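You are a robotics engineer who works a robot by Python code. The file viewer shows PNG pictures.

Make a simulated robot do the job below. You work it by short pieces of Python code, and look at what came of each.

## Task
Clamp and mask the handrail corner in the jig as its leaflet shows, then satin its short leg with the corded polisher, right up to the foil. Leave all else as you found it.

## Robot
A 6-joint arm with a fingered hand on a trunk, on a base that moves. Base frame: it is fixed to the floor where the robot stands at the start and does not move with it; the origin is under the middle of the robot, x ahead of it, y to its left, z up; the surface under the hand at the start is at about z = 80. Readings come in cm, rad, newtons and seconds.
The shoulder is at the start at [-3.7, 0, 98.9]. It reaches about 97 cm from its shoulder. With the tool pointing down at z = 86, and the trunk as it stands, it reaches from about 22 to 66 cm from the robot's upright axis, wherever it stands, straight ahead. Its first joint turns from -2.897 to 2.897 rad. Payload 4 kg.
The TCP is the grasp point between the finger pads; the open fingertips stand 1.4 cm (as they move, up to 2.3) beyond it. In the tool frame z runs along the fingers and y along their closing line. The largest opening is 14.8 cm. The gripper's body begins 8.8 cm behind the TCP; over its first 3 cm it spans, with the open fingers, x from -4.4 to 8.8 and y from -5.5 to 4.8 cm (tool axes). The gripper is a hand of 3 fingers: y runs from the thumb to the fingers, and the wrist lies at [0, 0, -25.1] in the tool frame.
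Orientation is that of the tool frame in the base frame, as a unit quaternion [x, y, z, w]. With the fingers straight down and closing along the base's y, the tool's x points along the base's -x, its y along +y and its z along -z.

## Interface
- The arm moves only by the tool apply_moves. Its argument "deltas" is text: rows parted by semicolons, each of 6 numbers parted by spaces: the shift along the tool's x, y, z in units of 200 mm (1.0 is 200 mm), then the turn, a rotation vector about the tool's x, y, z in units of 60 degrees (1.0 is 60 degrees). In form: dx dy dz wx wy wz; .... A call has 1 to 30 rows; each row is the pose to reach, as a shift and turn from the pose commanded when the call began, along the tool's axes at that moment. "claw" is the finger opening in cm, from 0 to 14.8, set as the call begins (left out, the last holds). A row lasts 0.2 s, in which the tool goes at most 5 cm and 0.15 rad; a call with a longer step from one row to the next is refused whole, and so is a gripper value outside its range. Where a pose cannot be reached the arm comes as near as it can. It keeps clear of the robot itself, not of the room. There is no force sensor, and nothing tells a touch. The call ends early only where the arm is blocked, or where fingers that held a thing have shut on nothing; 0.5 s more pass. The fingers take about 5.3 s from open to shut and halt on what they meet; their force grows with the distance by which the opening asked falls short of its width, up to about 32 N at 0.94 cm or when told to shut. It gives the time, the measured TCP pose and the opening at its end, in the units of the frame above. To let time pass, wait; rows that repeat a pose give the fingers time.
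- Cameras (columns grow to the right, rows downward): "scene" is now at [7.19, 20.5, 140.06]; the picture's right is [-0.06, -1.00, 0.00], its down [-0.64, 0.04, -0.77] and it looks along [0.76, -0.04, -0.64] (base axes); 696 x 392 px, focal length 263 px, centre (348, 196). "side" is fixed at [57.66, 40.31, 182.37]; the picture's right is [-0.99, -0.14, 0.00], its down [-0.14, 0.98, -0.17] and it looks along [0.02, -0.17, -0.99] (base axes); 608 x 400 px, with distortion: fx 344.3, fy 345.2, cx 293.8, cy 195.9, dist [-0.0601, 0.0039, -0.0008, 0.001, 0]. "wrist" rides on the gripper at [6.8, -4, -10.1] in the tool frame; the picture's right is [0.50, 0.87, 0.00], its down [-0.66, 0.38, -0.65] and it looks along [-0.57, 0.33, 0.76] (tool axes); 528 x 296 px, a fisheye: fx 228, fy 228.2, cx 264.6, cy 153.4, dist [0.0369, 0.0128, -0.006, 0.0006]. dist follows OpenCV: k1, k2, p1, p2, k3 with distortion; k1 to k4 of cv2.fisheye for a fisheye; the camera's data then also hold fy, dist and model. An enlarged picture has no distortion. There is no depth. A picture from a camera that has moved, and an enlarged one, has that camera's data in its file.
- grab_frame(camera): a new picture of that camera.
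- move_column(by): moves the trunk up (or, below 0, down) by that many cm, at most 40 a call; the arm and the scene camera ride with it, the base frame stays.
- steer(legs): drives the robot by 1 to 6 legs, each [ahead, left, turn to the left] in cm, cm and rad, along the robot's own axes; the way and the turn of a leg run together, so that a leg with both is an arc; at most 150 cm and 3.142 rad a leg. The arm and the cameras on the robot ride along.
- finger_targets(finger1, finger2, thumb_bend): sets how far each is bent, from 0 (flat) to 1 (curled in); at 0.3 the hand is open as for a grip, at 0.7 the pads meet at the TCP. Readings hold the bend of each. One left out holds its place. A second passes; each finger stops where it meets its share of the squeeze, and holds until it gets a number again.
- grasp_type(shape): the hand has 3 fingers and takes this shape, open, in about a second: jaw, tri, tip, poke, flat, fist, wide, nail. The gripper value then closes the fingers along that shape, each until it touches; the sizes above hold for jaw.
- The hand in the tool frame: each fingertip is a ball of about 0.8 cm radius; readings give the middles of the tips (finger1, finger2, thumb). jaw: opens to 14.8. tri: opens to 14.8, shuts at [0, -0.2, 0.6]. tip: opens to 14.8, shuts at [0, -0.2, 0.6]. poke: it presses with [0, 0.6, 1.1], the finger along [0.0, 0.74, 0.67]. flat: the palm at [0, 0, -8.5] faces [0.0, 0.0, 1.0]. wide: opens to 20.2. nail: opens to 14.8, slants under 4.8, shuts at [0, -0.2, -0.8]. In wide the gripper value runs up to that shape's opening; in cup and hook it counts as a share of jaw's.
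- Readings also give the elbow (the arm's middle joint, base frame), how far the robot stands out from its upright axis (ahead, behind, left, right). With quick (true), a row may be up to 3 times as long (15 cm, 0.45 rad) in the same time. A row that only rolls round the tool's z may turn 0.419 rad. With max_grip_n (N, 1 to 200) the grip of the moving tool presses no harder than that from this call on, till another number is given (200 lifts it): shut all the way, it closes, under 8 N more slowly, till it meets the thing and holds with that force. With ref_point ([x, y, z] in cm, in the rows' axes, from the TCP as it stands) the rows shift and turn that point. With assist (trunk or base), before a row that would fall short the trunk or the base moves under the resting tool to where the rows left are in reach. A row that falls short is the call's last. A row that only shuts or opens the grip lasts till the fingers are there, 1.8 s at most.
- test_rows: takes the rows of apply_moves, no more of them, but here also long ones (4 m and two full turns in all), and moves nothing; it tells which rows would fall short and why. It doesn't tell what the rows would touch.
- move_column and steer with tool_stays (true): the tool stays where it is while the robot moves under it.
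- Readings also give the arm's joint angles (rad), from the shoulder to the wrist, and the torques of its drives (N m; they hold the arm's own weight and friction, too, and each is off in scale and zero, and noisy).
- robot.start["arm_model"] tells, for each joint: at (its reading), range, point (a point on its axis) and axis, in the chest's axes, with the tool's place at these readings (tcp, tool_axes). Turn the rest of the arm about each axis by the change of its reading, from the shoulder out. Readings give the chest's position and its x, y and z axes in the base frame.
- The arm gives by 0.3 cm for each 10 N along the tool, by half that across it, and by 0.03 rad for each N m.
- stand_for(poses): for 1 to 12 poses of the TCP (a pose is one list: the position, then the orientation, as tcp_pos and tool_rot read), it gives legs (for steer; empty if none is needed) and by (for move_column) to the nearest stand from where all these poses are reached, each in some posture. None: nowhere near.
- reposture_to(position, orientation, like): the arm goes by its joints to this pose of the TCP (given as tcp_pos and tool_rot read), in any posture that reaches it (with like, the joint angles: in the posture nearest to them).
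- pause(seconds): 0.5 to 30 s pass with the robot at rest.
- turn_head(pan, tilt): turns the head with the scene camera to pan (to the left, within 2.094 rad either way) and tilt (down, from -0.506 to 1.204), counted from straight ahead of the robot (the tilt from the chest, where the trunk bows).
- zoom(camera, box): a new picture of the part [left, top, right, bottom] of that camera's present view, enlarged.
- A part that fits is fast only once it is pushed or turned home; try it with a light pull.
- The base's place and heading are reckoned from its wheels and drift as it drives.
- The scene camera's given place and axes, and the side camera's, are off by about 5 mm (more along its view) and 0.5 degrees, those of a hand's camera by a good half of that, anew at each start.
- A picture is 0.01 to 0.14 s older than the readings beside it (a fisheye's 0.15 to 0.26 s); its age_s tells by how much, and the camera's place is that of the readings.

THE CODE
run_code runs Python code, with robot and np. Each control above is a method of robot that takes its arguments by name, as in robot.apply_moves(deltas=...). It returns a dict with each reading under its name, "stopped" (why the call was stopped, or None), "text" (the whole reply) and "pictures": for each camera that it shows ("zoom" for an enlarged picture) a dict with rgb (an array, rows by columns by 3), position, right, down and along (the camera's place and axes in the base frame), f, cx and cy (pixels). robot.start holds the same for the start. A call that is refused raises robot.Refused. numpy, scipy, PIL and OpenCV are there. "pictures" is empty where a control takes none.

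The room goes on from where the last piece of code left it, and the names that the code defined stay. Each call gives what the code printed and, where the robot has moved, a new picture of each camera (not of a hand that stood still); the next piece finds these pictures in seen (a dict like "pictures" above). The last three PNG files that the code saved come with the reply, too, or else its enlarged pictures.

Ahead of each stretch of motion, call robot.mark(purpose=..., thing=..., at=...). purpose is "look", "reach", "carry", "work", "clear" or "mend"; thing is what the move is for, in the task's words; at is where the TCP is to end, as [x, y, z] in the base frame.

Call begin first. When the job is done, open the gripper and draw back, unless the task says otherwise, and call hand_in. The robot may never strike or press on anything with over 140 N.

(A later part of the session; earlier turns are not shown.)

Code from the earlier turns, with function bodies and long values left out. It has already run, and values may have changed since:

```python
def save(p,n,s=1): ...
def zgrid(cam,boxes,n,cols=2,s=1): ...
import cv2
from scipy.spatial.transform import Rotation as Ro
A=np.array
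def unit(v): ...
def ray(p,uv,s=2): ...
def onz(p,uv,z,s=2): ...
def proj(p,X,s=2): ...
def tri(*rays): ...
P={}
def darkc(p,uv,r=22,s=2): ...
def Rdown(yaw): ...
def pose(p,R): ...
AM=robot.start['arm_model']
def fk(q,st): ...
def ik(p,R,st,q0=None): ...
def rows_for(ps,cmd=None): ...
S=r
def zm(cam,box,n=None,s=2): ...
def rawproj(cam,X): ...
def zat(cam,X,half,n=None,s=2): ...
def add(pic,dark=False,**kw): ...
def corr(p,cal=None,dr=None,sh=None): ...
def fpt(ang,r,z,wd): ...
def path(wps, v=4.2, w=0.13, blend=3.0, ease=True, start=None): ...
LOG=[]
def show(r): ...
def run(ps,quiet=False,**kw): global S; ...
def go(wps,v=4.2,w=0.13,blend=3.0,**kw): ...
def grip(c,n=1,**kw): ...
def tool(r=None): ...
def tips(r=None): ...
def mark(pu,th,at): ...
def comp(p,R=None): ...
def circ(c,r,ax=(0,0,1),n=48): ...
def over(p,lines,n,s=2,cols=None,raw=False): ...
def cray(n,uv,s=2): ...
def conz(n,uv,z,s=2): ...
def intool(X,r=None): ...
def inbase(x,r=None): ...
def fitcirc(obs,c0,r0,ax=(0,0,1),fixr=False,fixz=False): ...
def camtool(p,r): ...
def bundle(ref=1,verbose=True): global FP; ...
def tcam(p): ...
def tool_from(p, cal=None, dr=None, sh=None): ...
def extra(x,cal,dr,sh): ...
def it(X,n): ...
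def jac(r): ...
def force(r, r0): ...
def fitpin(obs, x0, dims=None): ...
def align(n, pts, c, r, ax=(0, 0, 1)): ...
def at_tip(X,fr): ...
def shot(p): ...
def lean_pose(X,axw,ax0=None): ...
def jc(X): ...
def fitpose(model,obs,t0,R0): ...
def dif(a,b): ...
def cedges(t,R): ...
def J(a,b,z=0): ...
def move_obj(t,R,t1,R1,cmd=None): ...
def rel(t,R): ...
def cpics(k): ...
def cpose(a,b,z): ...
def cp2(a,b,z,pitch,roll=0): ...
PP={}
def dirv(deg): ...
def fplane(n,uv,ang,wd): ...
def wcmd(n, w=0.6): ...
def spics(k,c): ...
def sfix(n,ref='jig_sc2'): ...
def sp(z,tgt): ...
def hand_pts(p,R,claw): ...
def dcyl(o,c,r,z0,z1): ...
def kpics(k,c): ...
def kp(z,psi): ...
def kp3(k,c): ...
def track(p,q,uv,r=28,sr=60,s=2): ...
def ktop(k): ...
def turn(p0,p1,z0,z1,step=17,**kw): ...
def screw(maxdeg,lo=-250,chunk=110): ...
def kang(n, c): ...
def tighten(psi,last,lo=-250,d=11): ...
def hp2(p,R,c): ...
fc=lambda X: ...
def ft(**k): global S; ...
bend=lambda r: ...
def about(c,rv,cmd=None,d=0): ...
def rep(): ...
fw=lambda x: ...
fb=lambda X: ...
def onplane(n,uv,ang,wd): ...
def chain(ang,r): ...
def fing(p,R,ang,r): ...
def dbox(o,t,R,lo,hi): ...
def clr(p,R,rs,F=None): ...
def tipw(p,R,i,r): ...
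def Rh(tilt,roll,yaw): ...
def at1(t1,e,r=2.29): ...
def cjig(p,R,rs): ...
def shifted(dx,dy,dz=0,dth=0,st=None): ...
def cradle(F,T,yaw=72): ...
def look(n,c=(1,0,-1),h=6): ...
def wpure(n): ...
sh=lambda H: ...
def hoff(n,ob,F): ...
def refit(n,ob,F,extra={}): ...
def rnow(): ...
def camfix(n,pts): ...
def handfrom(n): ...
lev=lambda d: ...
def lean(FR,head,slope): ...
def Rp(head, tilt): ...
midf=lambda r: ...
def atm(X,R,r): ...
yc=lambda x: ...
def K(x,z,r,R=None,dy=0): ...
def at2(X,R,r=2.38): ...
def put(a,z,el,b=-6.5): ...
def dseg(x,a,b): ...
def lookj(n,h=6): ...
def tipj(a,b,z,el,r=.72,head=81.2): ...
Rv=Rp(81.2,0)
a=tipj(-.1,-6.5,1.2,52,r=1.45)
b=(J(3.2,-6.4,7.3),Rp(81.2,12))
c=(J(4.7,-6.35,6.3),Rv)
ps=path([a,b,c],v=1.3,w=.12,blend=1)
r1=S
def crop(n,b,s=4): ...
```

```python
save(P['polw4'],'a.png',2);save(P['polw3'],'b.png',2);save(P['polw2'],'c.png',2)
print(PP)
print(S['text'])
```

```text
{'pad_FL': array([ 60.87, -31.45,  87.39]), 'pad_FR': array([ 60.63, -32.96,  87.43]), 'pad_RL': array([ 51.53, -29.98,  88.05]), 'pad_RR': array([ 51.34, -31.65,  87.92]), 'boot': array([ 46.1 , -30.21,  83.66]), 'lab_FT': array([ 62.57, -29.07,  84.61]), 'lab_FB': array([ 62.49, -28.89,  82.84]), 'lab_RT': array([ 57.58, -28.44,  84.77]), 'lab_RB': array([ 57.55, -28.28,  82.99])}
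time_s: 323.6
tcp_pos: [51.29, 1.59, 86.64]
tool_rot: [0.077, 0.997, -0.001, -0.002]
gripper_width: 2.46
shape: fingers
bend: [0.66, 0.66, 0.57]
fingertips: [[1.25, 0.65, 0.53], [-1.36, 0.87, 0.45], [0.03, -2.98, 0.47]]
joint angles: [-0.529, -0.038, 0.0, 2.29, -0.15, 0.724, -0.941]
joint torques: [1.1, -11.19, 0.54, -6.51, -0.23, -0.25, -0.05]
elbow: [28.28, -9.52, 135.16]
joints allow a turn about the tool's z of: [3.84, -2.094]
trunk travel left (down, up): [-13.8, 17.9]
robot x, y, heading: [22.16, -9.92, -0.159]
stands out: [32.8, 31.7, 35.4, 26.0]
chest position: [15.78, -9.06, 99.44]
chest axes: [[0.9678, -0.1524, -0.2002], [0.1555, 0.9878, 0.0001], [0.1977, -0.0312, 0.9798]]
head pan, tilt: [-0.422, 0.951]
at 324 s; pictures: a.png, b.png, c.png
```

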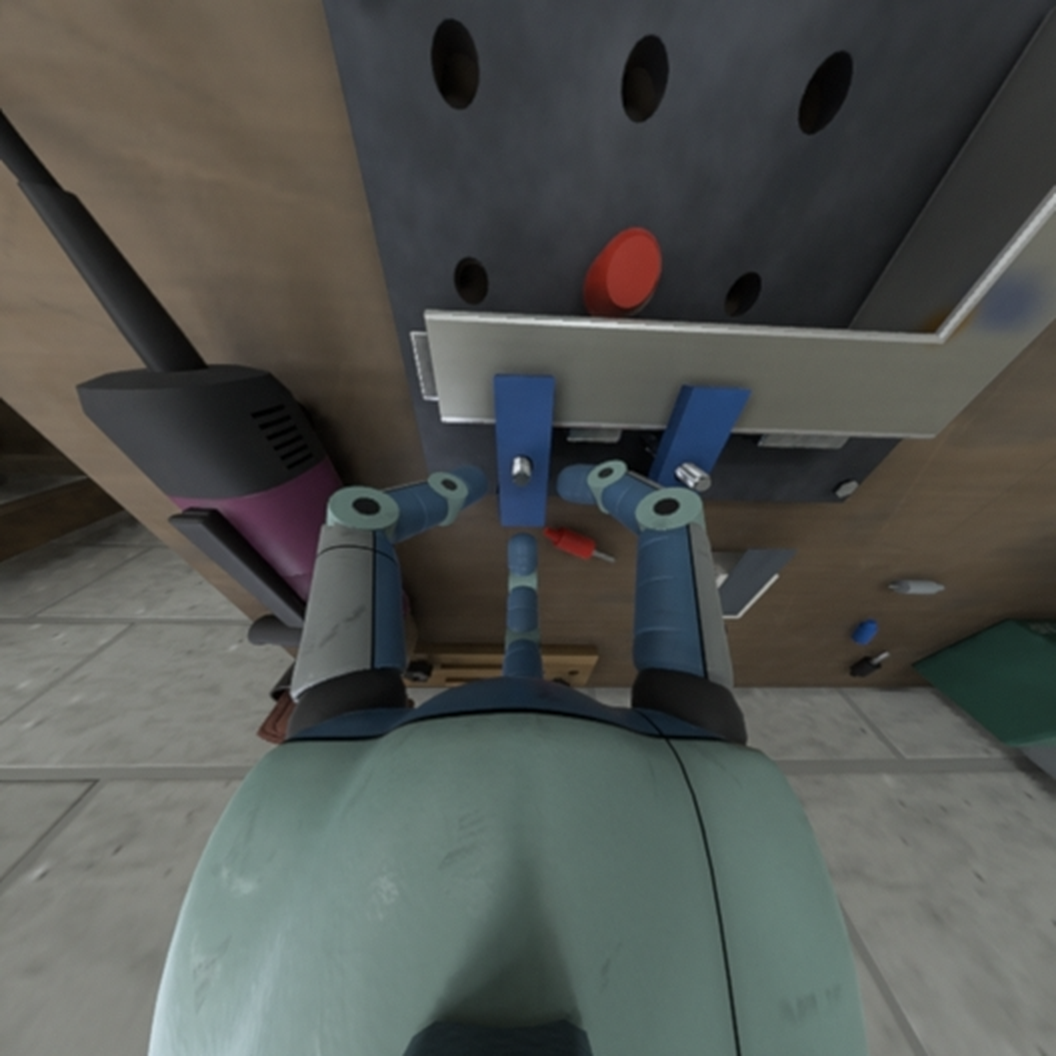

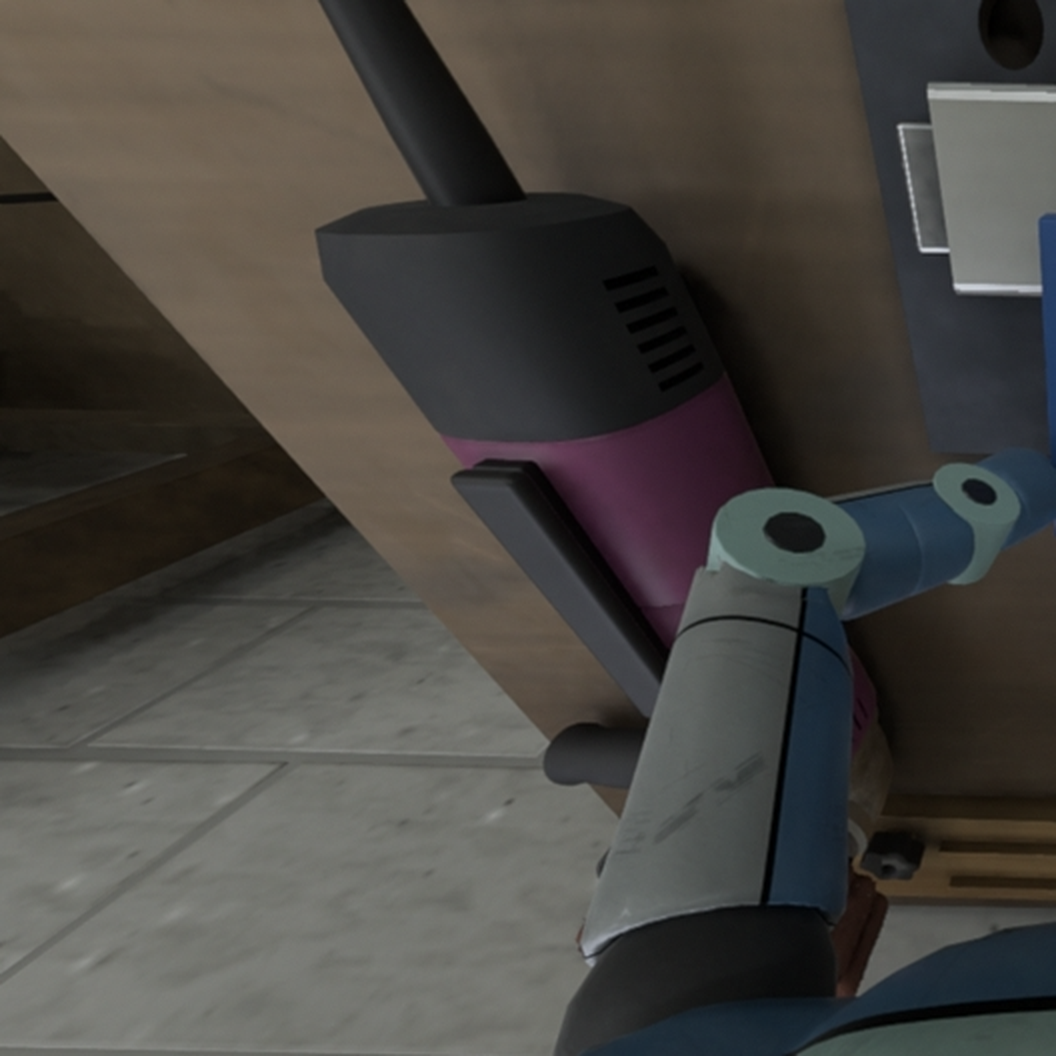

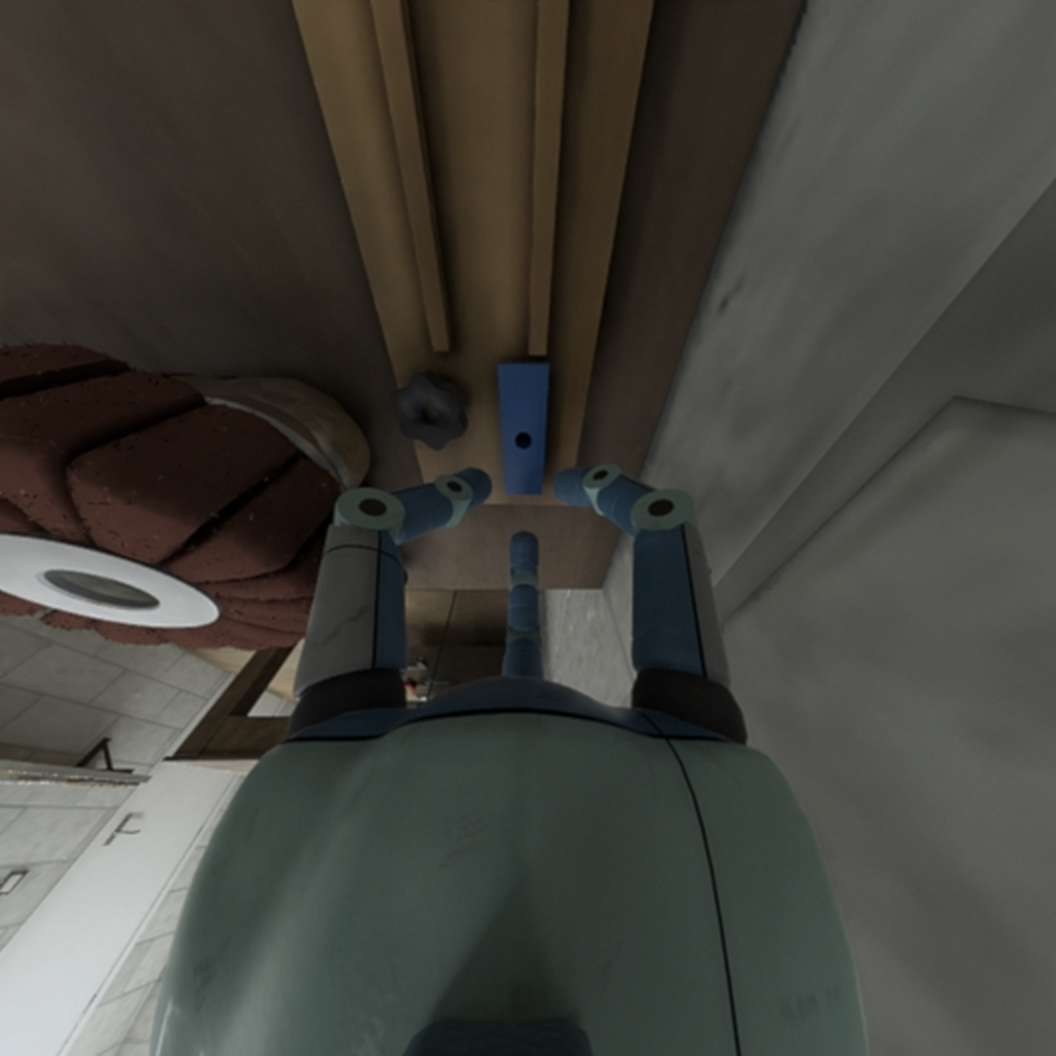

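```python
for c,n in zip(['scene','side'],['a.png','b.png']):
    save(robot.grab_frame(camera=c)['pictures'][c],n,2)
save(P['lf'],'c.png',2)
```

```text
at 324 s; pictures: a.png, b.png, c.png
```

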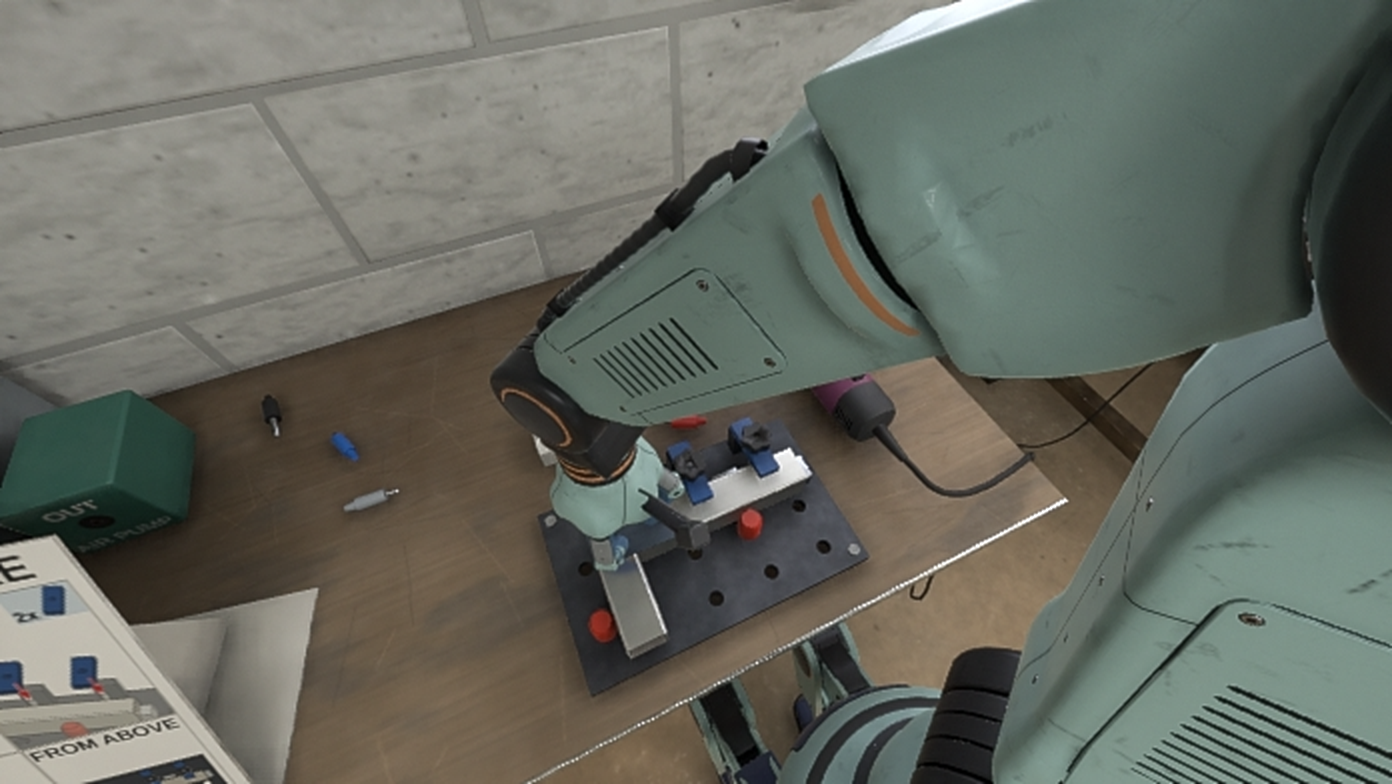

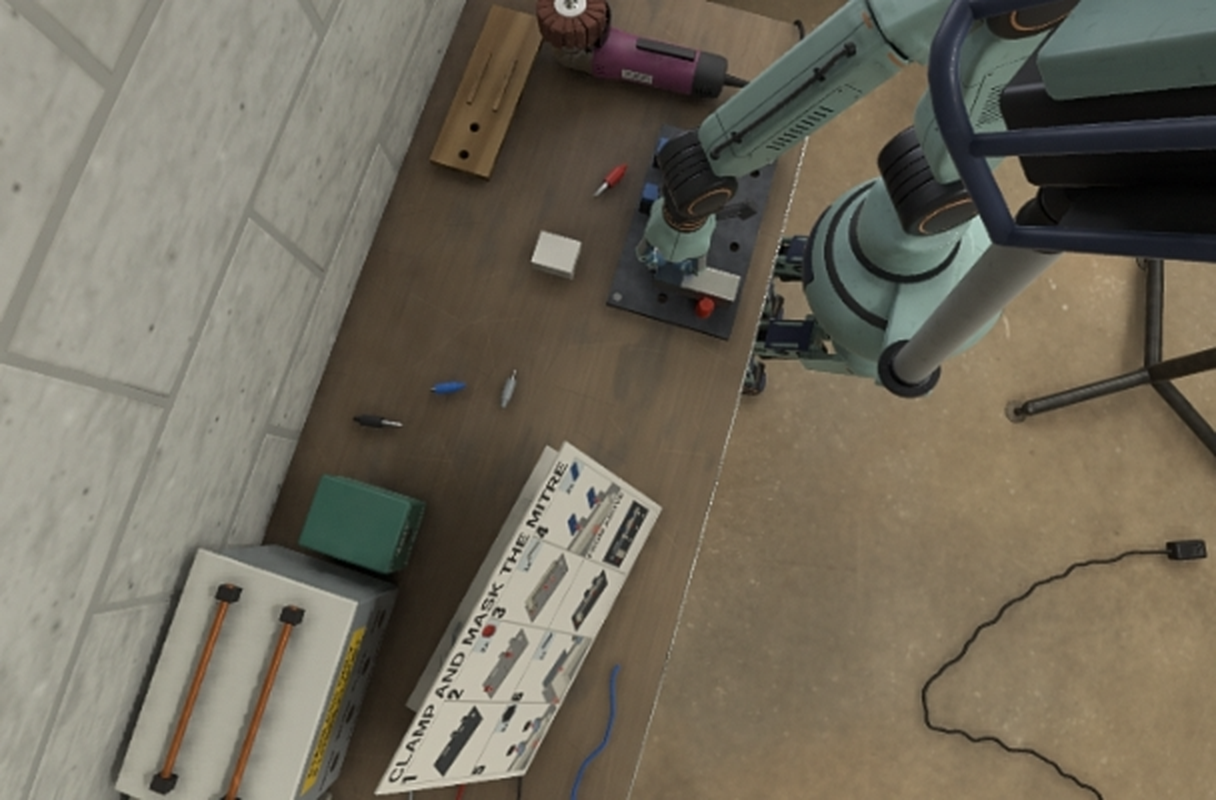

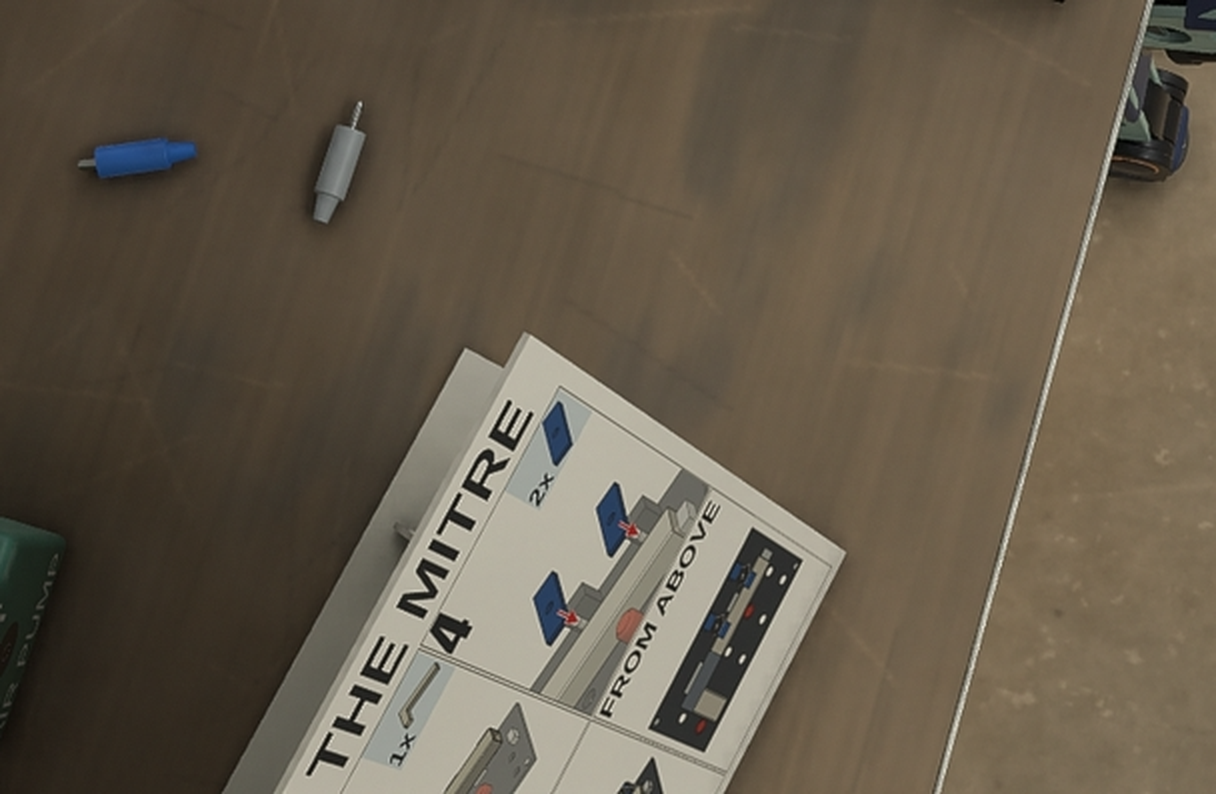

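```python
zm('side',[280,235,335,295],'a.png');zm('side',[225,290,310,390],'b.png');zm('scene',[0,260,130,392],'c.png')
print(robot.start.keys())
print(AM)
```

```text
dict_keys(['stopped', 'text', 'time_s', 'tcp_pos', 'tool_rot', 'gripper_width', 'shape', 'bend', 'fingertips', 'joint angles', 'joint torques', 'elbow', 'trunk travel left (down, up)', 'robot x, y, heading', 'stands out', 'chest position', 'chest axes', 'head pan, tilt', 'pictures', 'arm_model'])
{'at': [-0.30962, -0.17331, 0.0, 1.92562, -0.0658, 1.19747, -1.24302], 'range': [[-2.86234, 2.86234], [-1.46608, 2.05949], [0.0, 0.0], [0.03491, 2.56563], [-2.86234, 2.86234], [-2.00713, 2.00713], [-3.00197, 3.00197]], 'point': [[3.0, 0.0, -16.75], [3.0, 0.0, 0.0], [1.15, -0.59, 11.06], [0.42, -0.83, 37.53], [11.43, 2.7, 39.28], [33.45, 9.74, 35.04], [34.85, 9.74, 28.18]], 'axis': [[0.0, 0.0, -1.0], [-0.3047, 0.9525, 0.0], [0.0, 0.0, 0.0], [-0.3047, 0.9525, 0.0], [0.9368, 0.2997, -0.1805], [-0.3153, 0.9468, -0.0646], [0.2006, 0.0, -0.9797]], 'slides': [False, False, False, False, False, False, False], 'tcp': [38.47, 9.74, 10.48], 'tool_axes': [[-0.9797, 0.0, -0.2006], [0.0, 1.0, 0.0], [0.2006, 0.0, -0.9797]]}
at 324 s; pictures: a.png, b.png, c.png
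```

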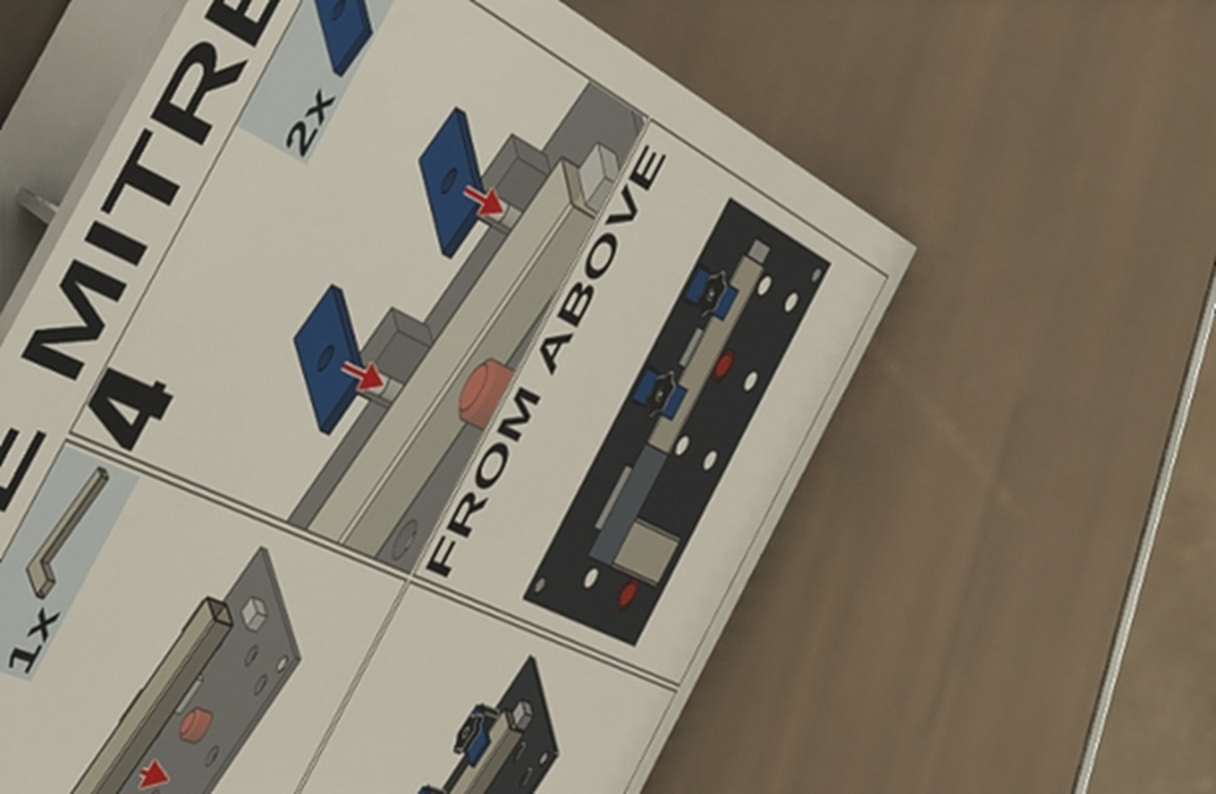

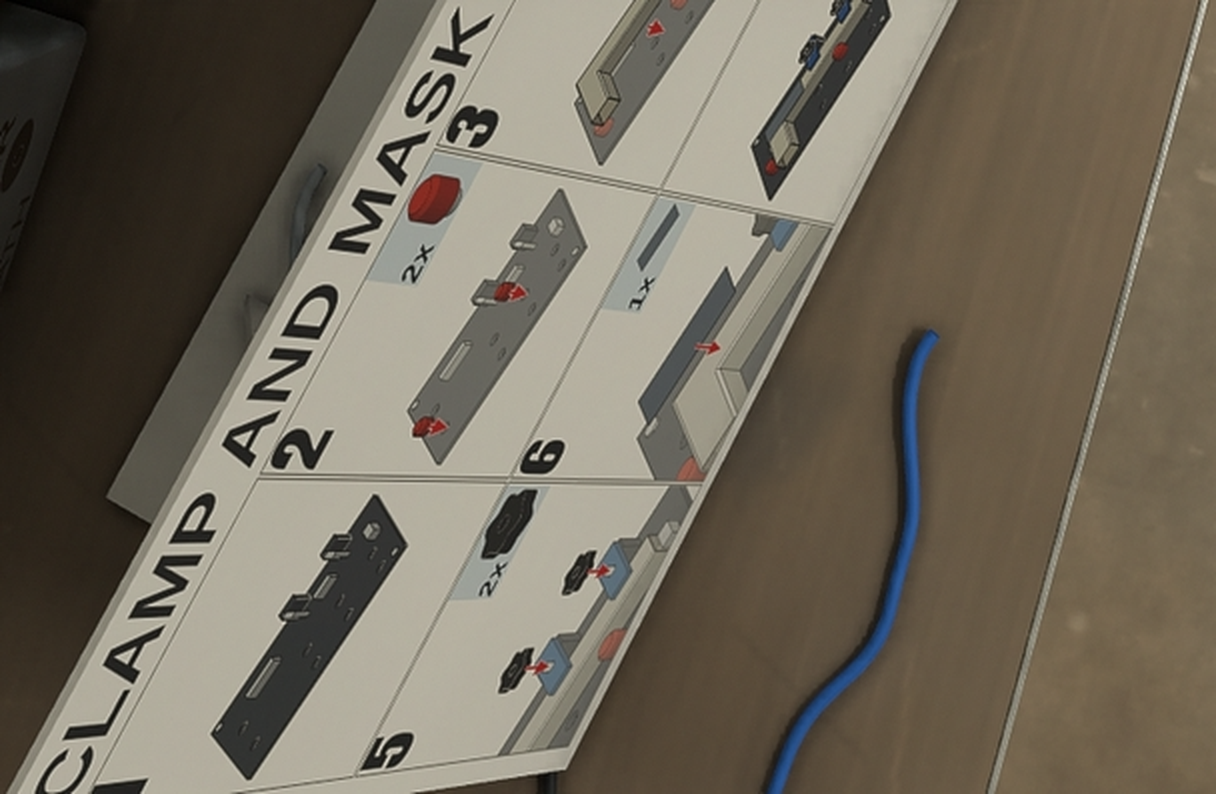

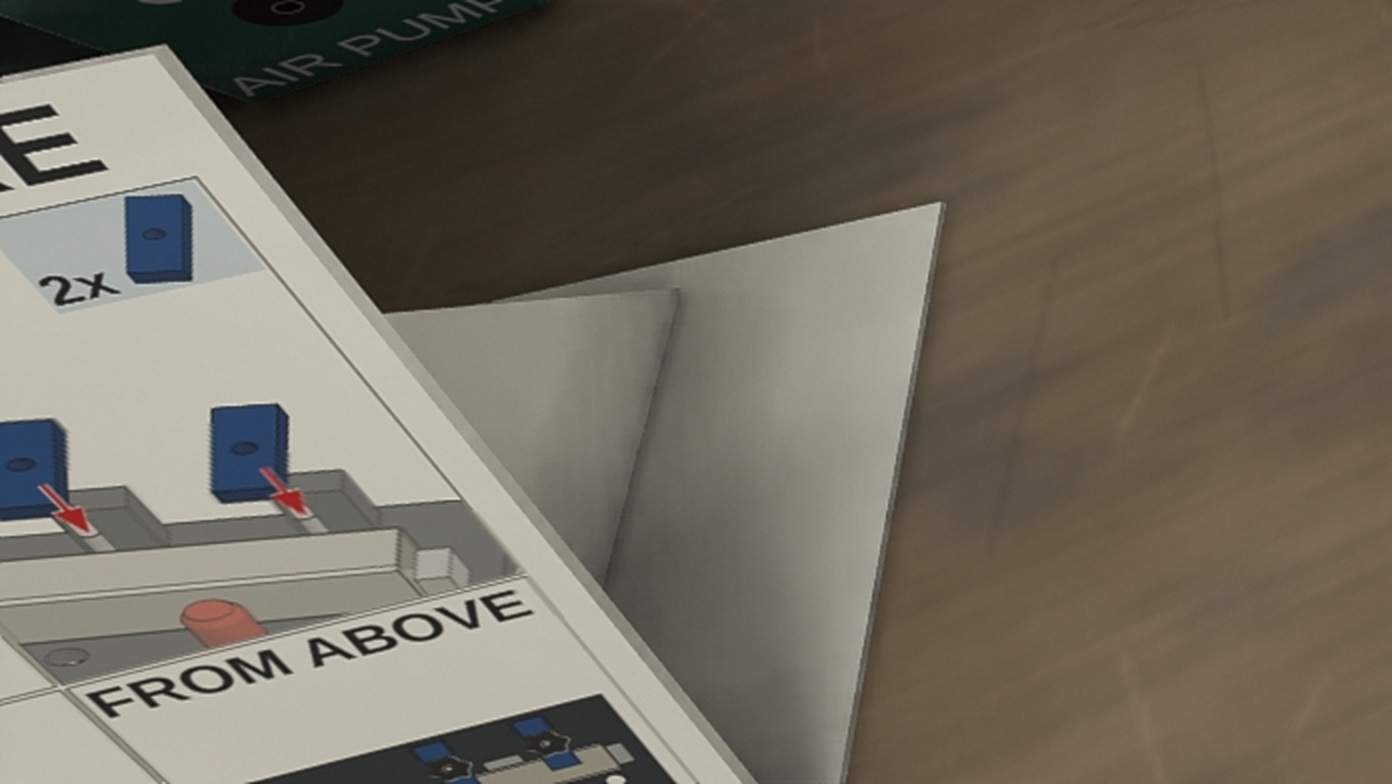

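```python
last=None
for i,l in enumerate(LOG):
    if 'fingertips' not in l: continue
    t=A(l['fingertips']);o=[]
    for k,a in enumerate(np.radians([30,150,270])):
        o+=[t[k,0]*np.cos(a)+t[k,1]*np.sin(a),-t[k,0]*np.sin(a)+t[k,1]*np.cos(a),t[k,2]]
    o=A(o)
    if last is None or np.abs(o-last).max()>.12:
        print(i,l['time_s'],l['shape'],l['gripper_width'],l['bend'],o.round(2).reshape(3,3).tolist(),np.round(l['tcp_pos'],0))
        last=o
```

```text
, -0.02, 0.53]] [53. -8. 88.]
63 124.7 jaw 2.53 [0.64, 0.64, 0.63] [[2.08, 0.16, 0.61], [1.99, -0.02, 0.48], [2.02, -0.02, 0.53]] [53. -8. 88.]
64 125.7 jaw 4.78 [0.57, 0.57, 0.57] [[3.13, 0.08, 0.63], [3.11, -0.11, 0.61], [3.05, -0.06, 0.46]] [53. -8. 88.]
65 128.7 jaw 4.81 [0.58, 0.57, 0.57] [[3.13, 0.08, 0.63], [3.07, 0.03, 0.49], [3.05, -0.06, 0.46]] [53. -8. 88.]
66 130.3 jaw 2.48 [0.63, 0.64, 0.63] [[1.93, 0.05, 0.65], [1.99, 0.02, 0.66], [2.07, 0.06, 0.68]] [53. -8. 88.]
67 131.8 jaw 2.5 [0.64, 0.64, 0.63] [[1.93, 0.05, 0.65], [1.91, 0.1, 0.62], [2.02, -0.03, 0.47]] [53. -8. 88.]
70 135.9 jaw 4.62 [0.57, 0.57, 0.57] [[3.08, -0.11, 0.56], [3.13, -0.05, 0.56], [3.09, 0.05, 0.65]] [53. -8. 88.]
72 140.3 jaw 2.87 [0.64, 0.64, 0.62] [[2.02, -0.02, 0.48], [1.9, 0.02, 0.51], [2.01, 0.03, 0.52]] [53. -8. 88.]
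76 145.8 jaw 4.62 [0.57, 0.58, 0.58] [[3.09, 0.05, 0.64], [3.16, -0.01, 0.55], [3.09, 0.0, 0.62]] [53. -8. 88.]
78 150.8 jaw 2.59 [0.63, 0.64, 0.63] [[2.1, 0.07, 0.52], [1.96, 0.01, 0.48], [1.89, 0.0, 0.56]] [53. -8. 88.]
83 155.9 jaw 2.55 [0.63, 0.66, 0.63] [[2.2, -0.82, 0.57], [1.64, -0.67, 0.41], [1.88, 0.04, 0.46]] [53. -7. 88.]
84 156.5 jaw 2.62 [0.63, 0.64, 0.63] [[2.11, -0.18, 0.56], [2.02, -0.12, 0.52], [1.88, 0.04, 0.46]] [53. -8. 88.]
85 157.5 jaw 4.84 [0.58, 0.58, 0.57] [[3.1, -0.07, 0.52], [3.08, -0.06, 0.47], [3.04, -0.05, 0.57]] [53. -8. 88.]
86 158.5 jaw 4.83 [0.58, 0.58, 0.57] [[3.1, -0.07, 0.52], [3.08, -0.06, 0.47], [3.23, 0.05, 0.57]] [53. -8. 88.]
87 160.2 jaw 2.74 [0.64, 0.64, 0.62] [[1.99, -0.04, 0.57], [2.09, 0.03, 0.58], [1.96, -0.02, 0.45]] [53. -8. 88.]
88 161.3 jaw 2.64 [0.63, 0.66, 0.62] [[2.09, -0.7, 0.49], [1.7, -0.68, 0.47], [1.96, -0.02, 0.45]] [53. -8. 88.]
90 163.1 jaw 2.64 [0.63, 0.65, 0.62] [[2.1, -0.58, 0.46], [1.72, -0.62, 0.55], [1.96, -0.02, 0.45]] [53. -8. 88.]
92 164.9 jaw 2.62 [0.63, 0.66, 0.62] [[2.16, -0.83, 0.54], [1.68, -0.98, 0.39], [1.96, -0.02, 0.45]] [53. -7. 88.]
93 166.2 jaw 4.41 [0.58, 0.58, 0.58] [[2.96, -0.01, 0.64], [2.99, -0.03, 0.6], [3.02, 0.0, 0.62]] [53. -8. 88.]
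96 173.1 jaw 2.77 [0.64, 0.64, 0.62] [[2.02, 0.01, 0.67], [1.97, 0.01, 0.49], [2.08, -0.01, 0.51]] [ 79. -32.  84.]
101 186.9 jaw 2.83 [0.64, 0.64, 0.62] [[1.89, 0.04, 0.54], [1.97, 0.01, 0.49], [2.08, -0.01, 0.51]] [ 52. -16.  88.]
102 187.9 jaw 4.66 [0.57, 0.58, 0.58] [[3.13, 0.03, 0.56], [3.15, -0.1, 0.64], [3.03, 0.03, 0.64]] [ 52. -15.  88.]
104 192.7 jaw 2.63 [0.64, 0.64, 0.63] [[1.98, 0.01, 0.59], [2.01, -0.0, 0.51], [1.99, -0.04, 0.46]] [ 52. -16.  88.]
106 197.1 jaw 4.75 [0.57, 0.58, 0.57] [[3.15, -0.01, 0.66], [3.09, -0.03, 0.59], [3.06, 0.06, 0.59]] [ 52. -16.  88.]
108 201.9 jaw 2.64 [0.64, 0.64, 0.63] [[1.93, 0.04, 0.64], [2.12, 0.03, 0.51], [2.03, -0.04, 0.51]] [ 52. -16.  88.]
109 205.6 jaw 2.65 [0.64, 0.64, 0.63] [[1.93, 0.04, 0.64], [1.91, -0.01, 0.54], [2.03, -0.04, 0.51]] [ 52. -16.  88.]
110 206.6 jaw 4.83 [0.57, 0.58, 0.57] [[3.13, 0.05, 0.57], [3.19, -0.01, 0.51], [3.06, -0.02, 0.58]] [ 52. -16.  88.]
112 211.6 jaw 2.73 [0.64, 0.64, 0.63] [[1.97, 0.02, 0.52], [2.06, 0.03, 0.51], [1.97, -0.01, 0.52]] [ 52. -16.  88.]
114 216.2 jaw 4.84 [0.58, 0.58, 0.57] [[3.12, -0.02, 0.61], [3.01, -0.04, 0.5], [3.14, -0.01, 0.47]] [ 52. -15.  88.]
115 219.4 jaw 4.57 [0.58, 0.57, 0.58] [[3.12, -0.02, 0.61], [3.13, 0.0, 0.55], [3.08, -0.04, 0.69]] [ 52. -16.  88.]
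116 220.9 jaw 2.55 [0.64, 0.64, 0.63] [[2.06, 0.14, 0.54], [2.01, 0.03, 0.44], [1.96, 0.01, 0.52]] [ 52. -16.  88.]
117 222.9 jaw 2.49 [0.64, 0.64, 0.63] [[2.03, -0.09, 0.46], [2.01, 0.03, 0.44], [1.96, 0.01, 0.52]] [ 52. -16.  88.]
119 224.9 jaw 2.49 [0.64, 0.64, 0.63] [[2.08, 0.0, 0.52], [1.84, -0.07, 0.49], [1.96, 0.01, 0.52]] [ 52. -15.  88.]
120 226.0 jaw 2.47 [0.63, 0.66, 0.63] [[2.25, -0.54, 0.61], [1.65, -0.55, 0.51], [1.96, 0.01, 0.52]] [ 52. -15.  88.]
121 227.2 jaw 4.7 [0.57, 0.57, 0.57] [[3.14, -0.04, 0.47], [3.12, -0.04, 0.64], [3.13, -0.05, 0.67]] [ 51. -16.  88.]
123 230.4 jaw 2.56 [0.64, 0.64, 0.63] [[1.98, 0.06, 0.51], [1.97, -0.07, 0.49], [1.85, 0.0, 0.48]] [ 52. -15.  88.]
124 232.3 jaw 2.57 [0.63, 0.66, 0.63] [[2.1, -0.88, 0.51], [1.64, -0.89, 0.4], [1.83, 0.07, 0.57]] [ 51. -15.  88.]
126 234.1 jaw 2.61 [0.63, 0.67, 0.63] [[2.19, -1.18, 0.5], [1.41, -1.1, 0.38], [1.83, 0.07, 0.57]] [ 51. -15.  88.]
127 235.0 jaw 2.62 [0.68, 0.65, 0.63] [[1.34, -1.0, 0.33], [1.8, -1.11, 0.37], [1.8, 0.02, 0.37]] [ 52. -15.  87.]
128 235.9 jaw 2.56 [0.69, 0.66, 0.63] [[1.22, -1.19, 0.31], [1.67, -1.46, 0.3], [1.74, -0.01, 0.33]] [ 52. -16.  87.]
129 237.2 jaw 4.62 [0.57, 0.58, 0.58] [[3.12, -0.03, 0.62], [3.15, -0.04, 0.59], [3.09, -0.01, 0.64]] [ 52. -16.  88.]
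130 239.9 jaw 6.14 [0.53, 0.53, 0.53] [[3.85, -0.03, 0.59], [4.01, -0.11, 0.56], [3.87, -0.01, 0.64]] [63.  3. 87.]
132 243.3 jaw 4.16 [0.57, 0.64, 0.57] [[3.23, 0.0, 0.61], [2.01, -0.05, 0.64], [3.19, 0.09, 0.62]] [63.  3. 84.]
133 245.0 jaw 1.35 [0.65, 0.69, 0.65] [[1.65, -0.05, 0.62], [0.86, 0.03, 0.61], [1.6, 0.02, 0.65]] [63.  3. 87.]
134 247.9 jaw 6.02 [0.54, 0.54, 0.54] [[3.77, -0.01, 0.59], [3.83, 0.01, 0.55], [3.8, -0.03, 0.56]] [63.  3. 84.]
135 250.8 jaw 2.44 [0.62, 0.68, 0.62] [[2.2, -0.0, 0.59], [1.15, -0.02, 0.67], [2.15, -0.03, 0.64]] [63.  3. 84.]
136 252.1 fingers 2.46 [0.62, 0.57, 0.62] [[2.29, 0.03, 0.67], [3.34, 0.03, 0.58], [2.34, -0.11, 0.58]] [63.  3. 84.]
138 255.2 fingers 5.19 [0.62, 0.56, 0.46] [[2.29, 0.03, 0.67], [3.35, -0.05, 0.6], [5.22, 0.02, 0.62]] [63.  3. 84.]
139 257.3 fingers 5.17 [0.62, 0.56, 0.46] [[2.28, 0.06, 0.53], [3.35, -0.05, 0.6], [5.22, 0.02, 0.62]] [62.  1. 82.]
141 261.0 fingers 5.13 [0.49, 0.46, 0.59] [[4.82, 0.05, 0.56], [5.2, -0.03, 0.68], [2.83, 0.0, 0.6]] [61.  2. 87.]
145 269.8 fingers 4.62 [0.53, 0.46, 0.55] [[3.96, 0.04, 0.64], [5.2, -0.03, 0.68], [3.07, 0.01, 0.44]] [64.  2. 82.]
146 271.5 fingers 4.21 [0.53, 0.46, 0.61] [[3.82, 0.06, 0.57], [5.2, -0.03, 0.68], [2.57, -0.02, 0.74]] [64.  2. 82.]
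147 272.8 fingers 4.97 [0.51, 0.47, 0.58] [[4.42, -0.04, 0.58], [5.09, 0.06, 0.62], [3.0, 0.01, 0.59]] [64.  2. 82.]
148 274.7 fingers 4.72 [0.51, 0.47, 0.58] [[4.25, 0.11, 0.48], [5.09, 0.06, 0.62], [2.86, -0.03, 0.46]] [65.  2. 82.]
150 275.9 fingers 4.47 [0.52, 0.5, 0.59] [[4.06, -0.03, 0.64], [4.49, 0.03, 0.57], [2.78, 0.02, 0.48]] [65.  2. 82.]
152 277.6 fingers 4.31 [0.52, 0.51, 0.61] [[4.1, -0.06, 0.52], [4.49, 0.01, 0.66], [2.47, 0.03, 0.64]] [64.  2. 82.]
154 279.7 fingers 4.1 [0.53, 0.53, 0.61] [[3.93, 0.09, 0.55], [3.82, -0.01, 0.58], [2.47, 0.03, 0.64]] [65.  2. 83.]
157 284.0 fingers 5.5 [0.49, 0.49, 0.57] [[4.75, 0.05, 0.6], [4.78, 0.01, 0.55], [3.25, 0.0, 0.58]] [65.  2. 83.]
158 287.6 fingers 6.05 [0.48, 0.48, 0.53] [[4.75, 0.05, 0.6], [4.84, 0.07, 0.59], [3.8, 0.01, 0.59]] [63.  4. 86.]
159 289.5 jaw 5.96 [0.54, 0.54, 0.54] [[3.84, -0.03, 0.62], [3.8, 0.1, 0.63], [3.8, -0.02, 0.54]] [62.  4. 82.]
160 291.0 jaw 3.16 [0.62, 0.62, 0.62] [[2.3, 0.06, 0.53], [2.38, -0.07, 0.6], [2.39, -0.03, 0.63]] [63.  3. 82.]
162 293.8 fingers 2.09 [0.65, 0.62, 0.62] [[1.75, 0.02, 0.62], [2.38, -0.07, 0.6], [2.39, -0.03, 0.63]] [62.  3. 82.]
165 297.7 jaw 1.76 [0.66, 0.66, 0.65] [[1.54, 0.09, 0.48], [1.72, -0.01, 0.57], [1.66, -0.02, 0.64]] [64.  4. 84.]
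166 299.3 jaw 0.14 [0.71, 0.71, 0.7] [[0.74, 0.02, 0.49], [0.69, -0.04, 0.55], [0.75, -0.08, 0.48]] [64.  4. 84.]
170 307.1 fingers 1.7 [0.7, 0.7, 0.58] [[0.7, -0.09, 0.52], [0.72, -0.03, 0.5], [2.81, -0.04, 0.51]] [51.  4. 87.]
171 308.6 fingers 1.93 [0.7, 0.7, 0.58] [[0.92, -0.11, 0.5], [0.72, -0.03, 0.5], [3.06, -0.01, 0.61]] [51.  5. 88.]
174 315.2 fingers 2.52 [0.66, 0.66, 0.58] [[1.47, -0.04, 0.58], [1.47, 0.07, 0.62], [3.06, -0.01, 0.61]] [52.  9. 86.]
177 320.7 fingers 2.53 [0.66, 0.66, 0.58] [[1.58, 0.06, 0.62], [1.66, 0.0, 0.55], [3.06, -0.01, 0.61]] [51.  2. 87.]
178 322.1 fingers 2.42 [0.66, 0.66, 0.58] [[1.4, -0.08, 0.41], [1.62, 0.02, 0.46], [2.98, 0.03, 0.47]] [51.  2. 87.]
179 323.6 fingers 2.46 [0.66, 0.66, 0.57] [[1.41, -0.06, 0.53], [1.61, -0.07, 0.45], [2.98, 0.03, 0.47]] [51.  2. 87.]
at 324 s; pictures: none, as the robot has not moved
```

```python
def tipr(l=None):
    t=A((l or S)['fingertips']);o=[]
    for k,a in enumerate(np.radians([30,150,270])):
        o+=[t[k,0]*np.cos(a)+t[k,1]*np.sin(a),-t[k,0]*np.sin(a)+t[k,1]*np.cos(a),t[k,2]]
    return A(o).reshape(3,3)
last=None
for i,l in enumerate(LOG[:50]):
    o=tipr(l)
    if last is None or np.abs(o-last).max()>.15:
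        print(i,l['time_s'],l['shape'],l['gripper_width'],l['bend'],o.round(2).tolist(),np.round(l['tcp_pos'],0))
        last=o
```

```text
0 6.5 jaw 3.92 [0.59, 0.59, 0.6] [[2.74, 0.04, 0.63], [2.69, 0.0, 0.58], [2.75, 0.01, 0.57]] [ 84. -17.  89.]
2 9.5 jaw 2.2 [0.64, 0.66, 0.64] [[1.88, 0.06, 0.62], [1.68, 0.02, 0.52], [1.77, -0.02, 0.65]] [ 85. -18.  84.]
4 14.1 jaw 2.21 [0.64, 0.66, 0.64] [[1.88, 0.06, 0.62], [1.48, -0.02, 0.47], [1.77, 0.01, 0.55]] [45.  8. 86.]
5 16.0 jaw 2.52 [0.67, 0.66, 0.63] [[1.59, 0.03, 0.25], [1.77, 0.22, 0.41], [1.88, 0.08, 0.48]] [45.  8. 84.]
6 17.3 jaw 2.32 [0.66, 0.66, 0.63] [[1.65, 0.08, 0.4], [1.77, 0.26, 0.44], [1.88, 0.08, 0.48]] [45.  8. 86.]
9 21.5 jaw 2.29 [0.67, 0.66, 0.64] [[1.57, 0.05, 0.36], [1.63, 0.13, 0.44], [2.06, -0.11, 0.63]] [45.  8. 84.]
11 23.4 jaw 3.87 [0.6, 0.59, 0.6] [[2.68, 0.02, 0.64], [2.73, 0.11, 0.62], [2.81, -0.07, 0.75]] [45.  8. 83.]
14 29.8 jaw 1.95 [0.66, 0.64, 0.65] [[1.45, 0.02, 0.61], [2.03, -0.05, 0.52], [1.72, -0.01, 0.59]] [ 85. -13.  84.]
17 36.5 jaw 1.97 [0.67, 0.64, 0.65] [[1.58, -0.02, 0.46], [1.95, 0.1, 0.48], [1.72, 0.01, 0.65]] [ 45. -10.  84.]
18 37.6 jaw 2.01 [0.66, 0.65, 0.65] [[1.5, -0.12, 0.52], [1.86, -0.13, 0.5], [1.72, 0.01, 0.65]] [ 45. -11.  83.]
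19 38.8 jaw 3.82 [0.6, 0.59, 0.6] [[2.76, 0.09, 0.53], [2.82, -0.03, 0.54], [2.75, 0.04, 0.64]] [ 45. -11.  83.]
21 43.3 jaw 7.39 [0.5, 0.5, 0.5] [[4.52, 0.07, 0.58], [4.54, -0.06, 0.61], [4.61, 0.02, 0.57]] [81. 14. 87.]
23 47.7 jaw 4.19 [0.73, 0.54, 0.6] [[0.68, -1.12, -0.27], [3.6, -0.42, 0.65], [1.95, 0.04, 0.03]] [81. 14. 83.]
24 49.2 jaw 4.07 [0.75, 0.54, 0.6] [[0.44, -1.19, -0.44], [3.6, -0.42, 0.65], [1.7, 0.0, 0.01]] [81. 14. 85.]
25 53.9 jaw 4.19 [0.75, 0.53, 0.61] [[0.3, -0.86, -0.32], [4.07, 0.23, 0.8], [1.7, 0.0, 0.01]] [48. -4. 91.]
26 56.8 jaw 4.08 [0.74, 0.53, 0.61] [[0.4, -0.87, -0.41], [3.98, 0.11, 0.69], [1.52, 0.0, -0.03]] [48. -4. 88.]
30 62.3 jaw 6.64 [0.52, 0.52, 0.52] [[4.15, -0.07, 0.55], [4.14, 0.01, 0.68], [4.11, -0.01, 0.57]] [49. -4. 84.]
31 63.8 jaw 6.62 [0.52, 0.52, 0.52] [[4.06, 0.08, 0.57], [4.14, 0.01, 0.68], [4.11, -0.01, 0.57]] [49. -4. 90.]
32 67.2 jaw 4.32 [0.58, 0.58, 0.59] [[3.0, 0.09, 0.6], [2.99, 0.02, 0.67], [3.05, 0.0, 0.58]] [ 85. -22.  87.]
34 69.8 jaw 2.71 [0.63, 0.63, 0.63] [[2.19, 0.01, 0.47], [2.07, -0.02, 0.43], [1.96, -0.02, 0.5]] [ 85. -22.  84.]
35 71.2 jaw 2.53 [0.63, 0.65, 0.63] [[2.14, 0.02, 0.65], [1.82, 0.05, 0.43], [2.01, 0.02, 0.59]] [ 85. -22.  87.]
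36 74.3 jaw 2.52 [0.64, 0.65, 0.63] [[2.12, -0.07, 0.41], [1.88, 0.03, 0.48], [2.01, 0.02, 0.59]] [55. -8. 90.]
39 78.7 jaw 4.27 [0.59, 0.59, 0.58] [[2.89, -0.04, 0.63], [2.92, 0.04, 0.63], [2.86, 0.01, 0.6]] [55. -8. 86.]
40 83.0 jaw 3.83 [0.6, 0.6, 0.59] [[2.6, -0.04, 0.51], [2.62, 0.04, 0.48], [2.75, 0.02, 0.59]] [ 83. -38.  86.]
42 85.8 jaw 2.77 [0.64, 0.66, 0.63] [[1.93, 0.18, 0.5], [1.67, 0.04, 0.32], [1.95, 0.02, 0.54]] [ 83. -38.  83.]
43 87.3 jaw 2.74 [0.64, 0.67, 0.63] [[1.94, 0.07, 0.53], [1.49, 0.02, 0.3], [1.95, 0.02, 0.54]] [ 83. -38.  86.]
44 92.0 jaw 2.77 [0.64, 0.66, 0.63] [[1.86, -0.06, 0.41], [1.78, 0.02, 0.32], [1.95, 0.02, 0.54]] [ 54. -16.  90.]
45 93.5 jaw 2.7 [0.64, 0.66, 0.63] [[1.94, -0.04, 0.57], [1.81, 0.15, 0.37], [1.95, 0.02, 0.54]] [ 54. -16.  88.]
47 95.6 jaw 4.32 [0.59, 0.59, 0.58] [[2.79, 0.06, 0.59], [2.87, 0.04, 0.41], [2.98, 0.0, 0.56]] [ 54. -16.  87.]
48 99.0 jaw 4.32 [0.59, 0.58, 0.58] [[2.79, 0.06, 0.59], [2.93, -0.04, 0.58], [2.98, 0.0, 0.56]] [ 88. -15.  87.]
at 324 s; pictures: none, as the robot has not moved
```

```python
for i in (82,83,87,88,92,119,120,123,124,125,126): print(i,LOG[i]['joint torques'],tipr(LOG[i])[:,1].round(2))
PO=A([71.35,-33.98,83.65]);PR=Ro.from_euler('z',-8.5,degrees=True)
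pc=lambda X:PR.inv().apply(A(X)-PO)
for k,v in PP.items(): print(k,pc(v).round(2))
th=np.linspace(0,2*np.pi,49)
def ring(s,a,b=None,n=2):
    b=b or a;c,sn=np.cos(th),np.sin(th);return np.c_[th*0+s,a*np.sign(c)*np.abs(c)**(2/n),b*np.sign(sn)*np.abs(sn)**(2/n)]
def wring(r,w): return np.c_[r*np.cos(th),r*np.sin(th),th*0+w]
def pmodel():
    return [ring(-21,3.2),ring(-15.3,3.2),ring(-25.4,3.0),wring(5.25,8.2),wring(5.25,4.2),wring(2.4,8.25),
     A([[-10.7,.85,3.75],[-20.2,.85,4.35],[-20.2,-.85,4.35],[-10.7,-.85,3.75],[-10.7,.85,3.75]]),A([[-32,0,0],[-25.5,0,0]]),ring(-4.2,3.5)]
def pover(n,f,o=None,R=None,m=None):
    o=PO if o is None else o;R=R or PR
    over(P[n],[R.apply(L)+o for L in (m or pmodel())],f)
pover('pol_sc4','a.png');pover('pol_side3','b.png');pover('polw3','c.png')
```

```text
82 [1.01, -14.93, 0.87, -10.66, -0.43, -0.33, 0.07] [ 0.03 -0.03  0.  ]
83 [4.36, -15.88, 0.83, -10.39, -1.36, -0.44, 0.36] [-0.82 -0.67  0.04]
87 [0.21, -14.11, 0.83, -8.98, 0.06, 0.09, -0.02] [-0.04  0.03 -0.02]
88 [0.89, -16.4, 0.78, -14.34, 0.04, -2.05, 0.3] [-0.7  -0.68 -0.02]
92 [4.66, -15.82, 0.63, -11.73, -0.99, -0.67, 0.79] [-0.83 -0.98 -0.02]
119 [1.03, -15.44, 0.56, -9.17, -0.24, 0.13, 0.03] [ 0.   -0.07  0.01]
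120 [3.67, -15.26, 0.66, -8.62, -1.01, 0.29, 0.3] [-0.54 -0.55  0.01]
123 [0.94, -15.34, 0.88, -9.17, -0.22, -0.16, -0.05] [ 0.06 -0.07  0.  ]
124 [0.37, -13.88, 0.82, -14.17, 0.79, -2.36, 0.56] [-0.88 -0.89  0.07]
125 [1.71, -14.49, 0.47, -13.77, 0.36, -2.19, 0.71] [-0.97 -0.89  0.07]
126 [3.67, -16.41, 0.76, -16.08, -0.2, -2.92, 0.72] [-1.18 -1.1   0.07]
pad_FL [-10.74   0.95   3.74]
pad_FR [-10.75  -0.58   3.78]
pad_RL [-20.2    1.02   4.4 ]
pad_RR [-20.14  -0.65   4.27]
boot [-25.53   0.     0.01]
lab_FT [-9.41  3.56  0.96]
lab_FB [-9.51  3.72 -0.81]
lab_RT [-14.44   3.45   1.12]
lab_RB [-14.49   3.6   -0.66]
at 324 s; pictures: a.png, b.png, c.png
```

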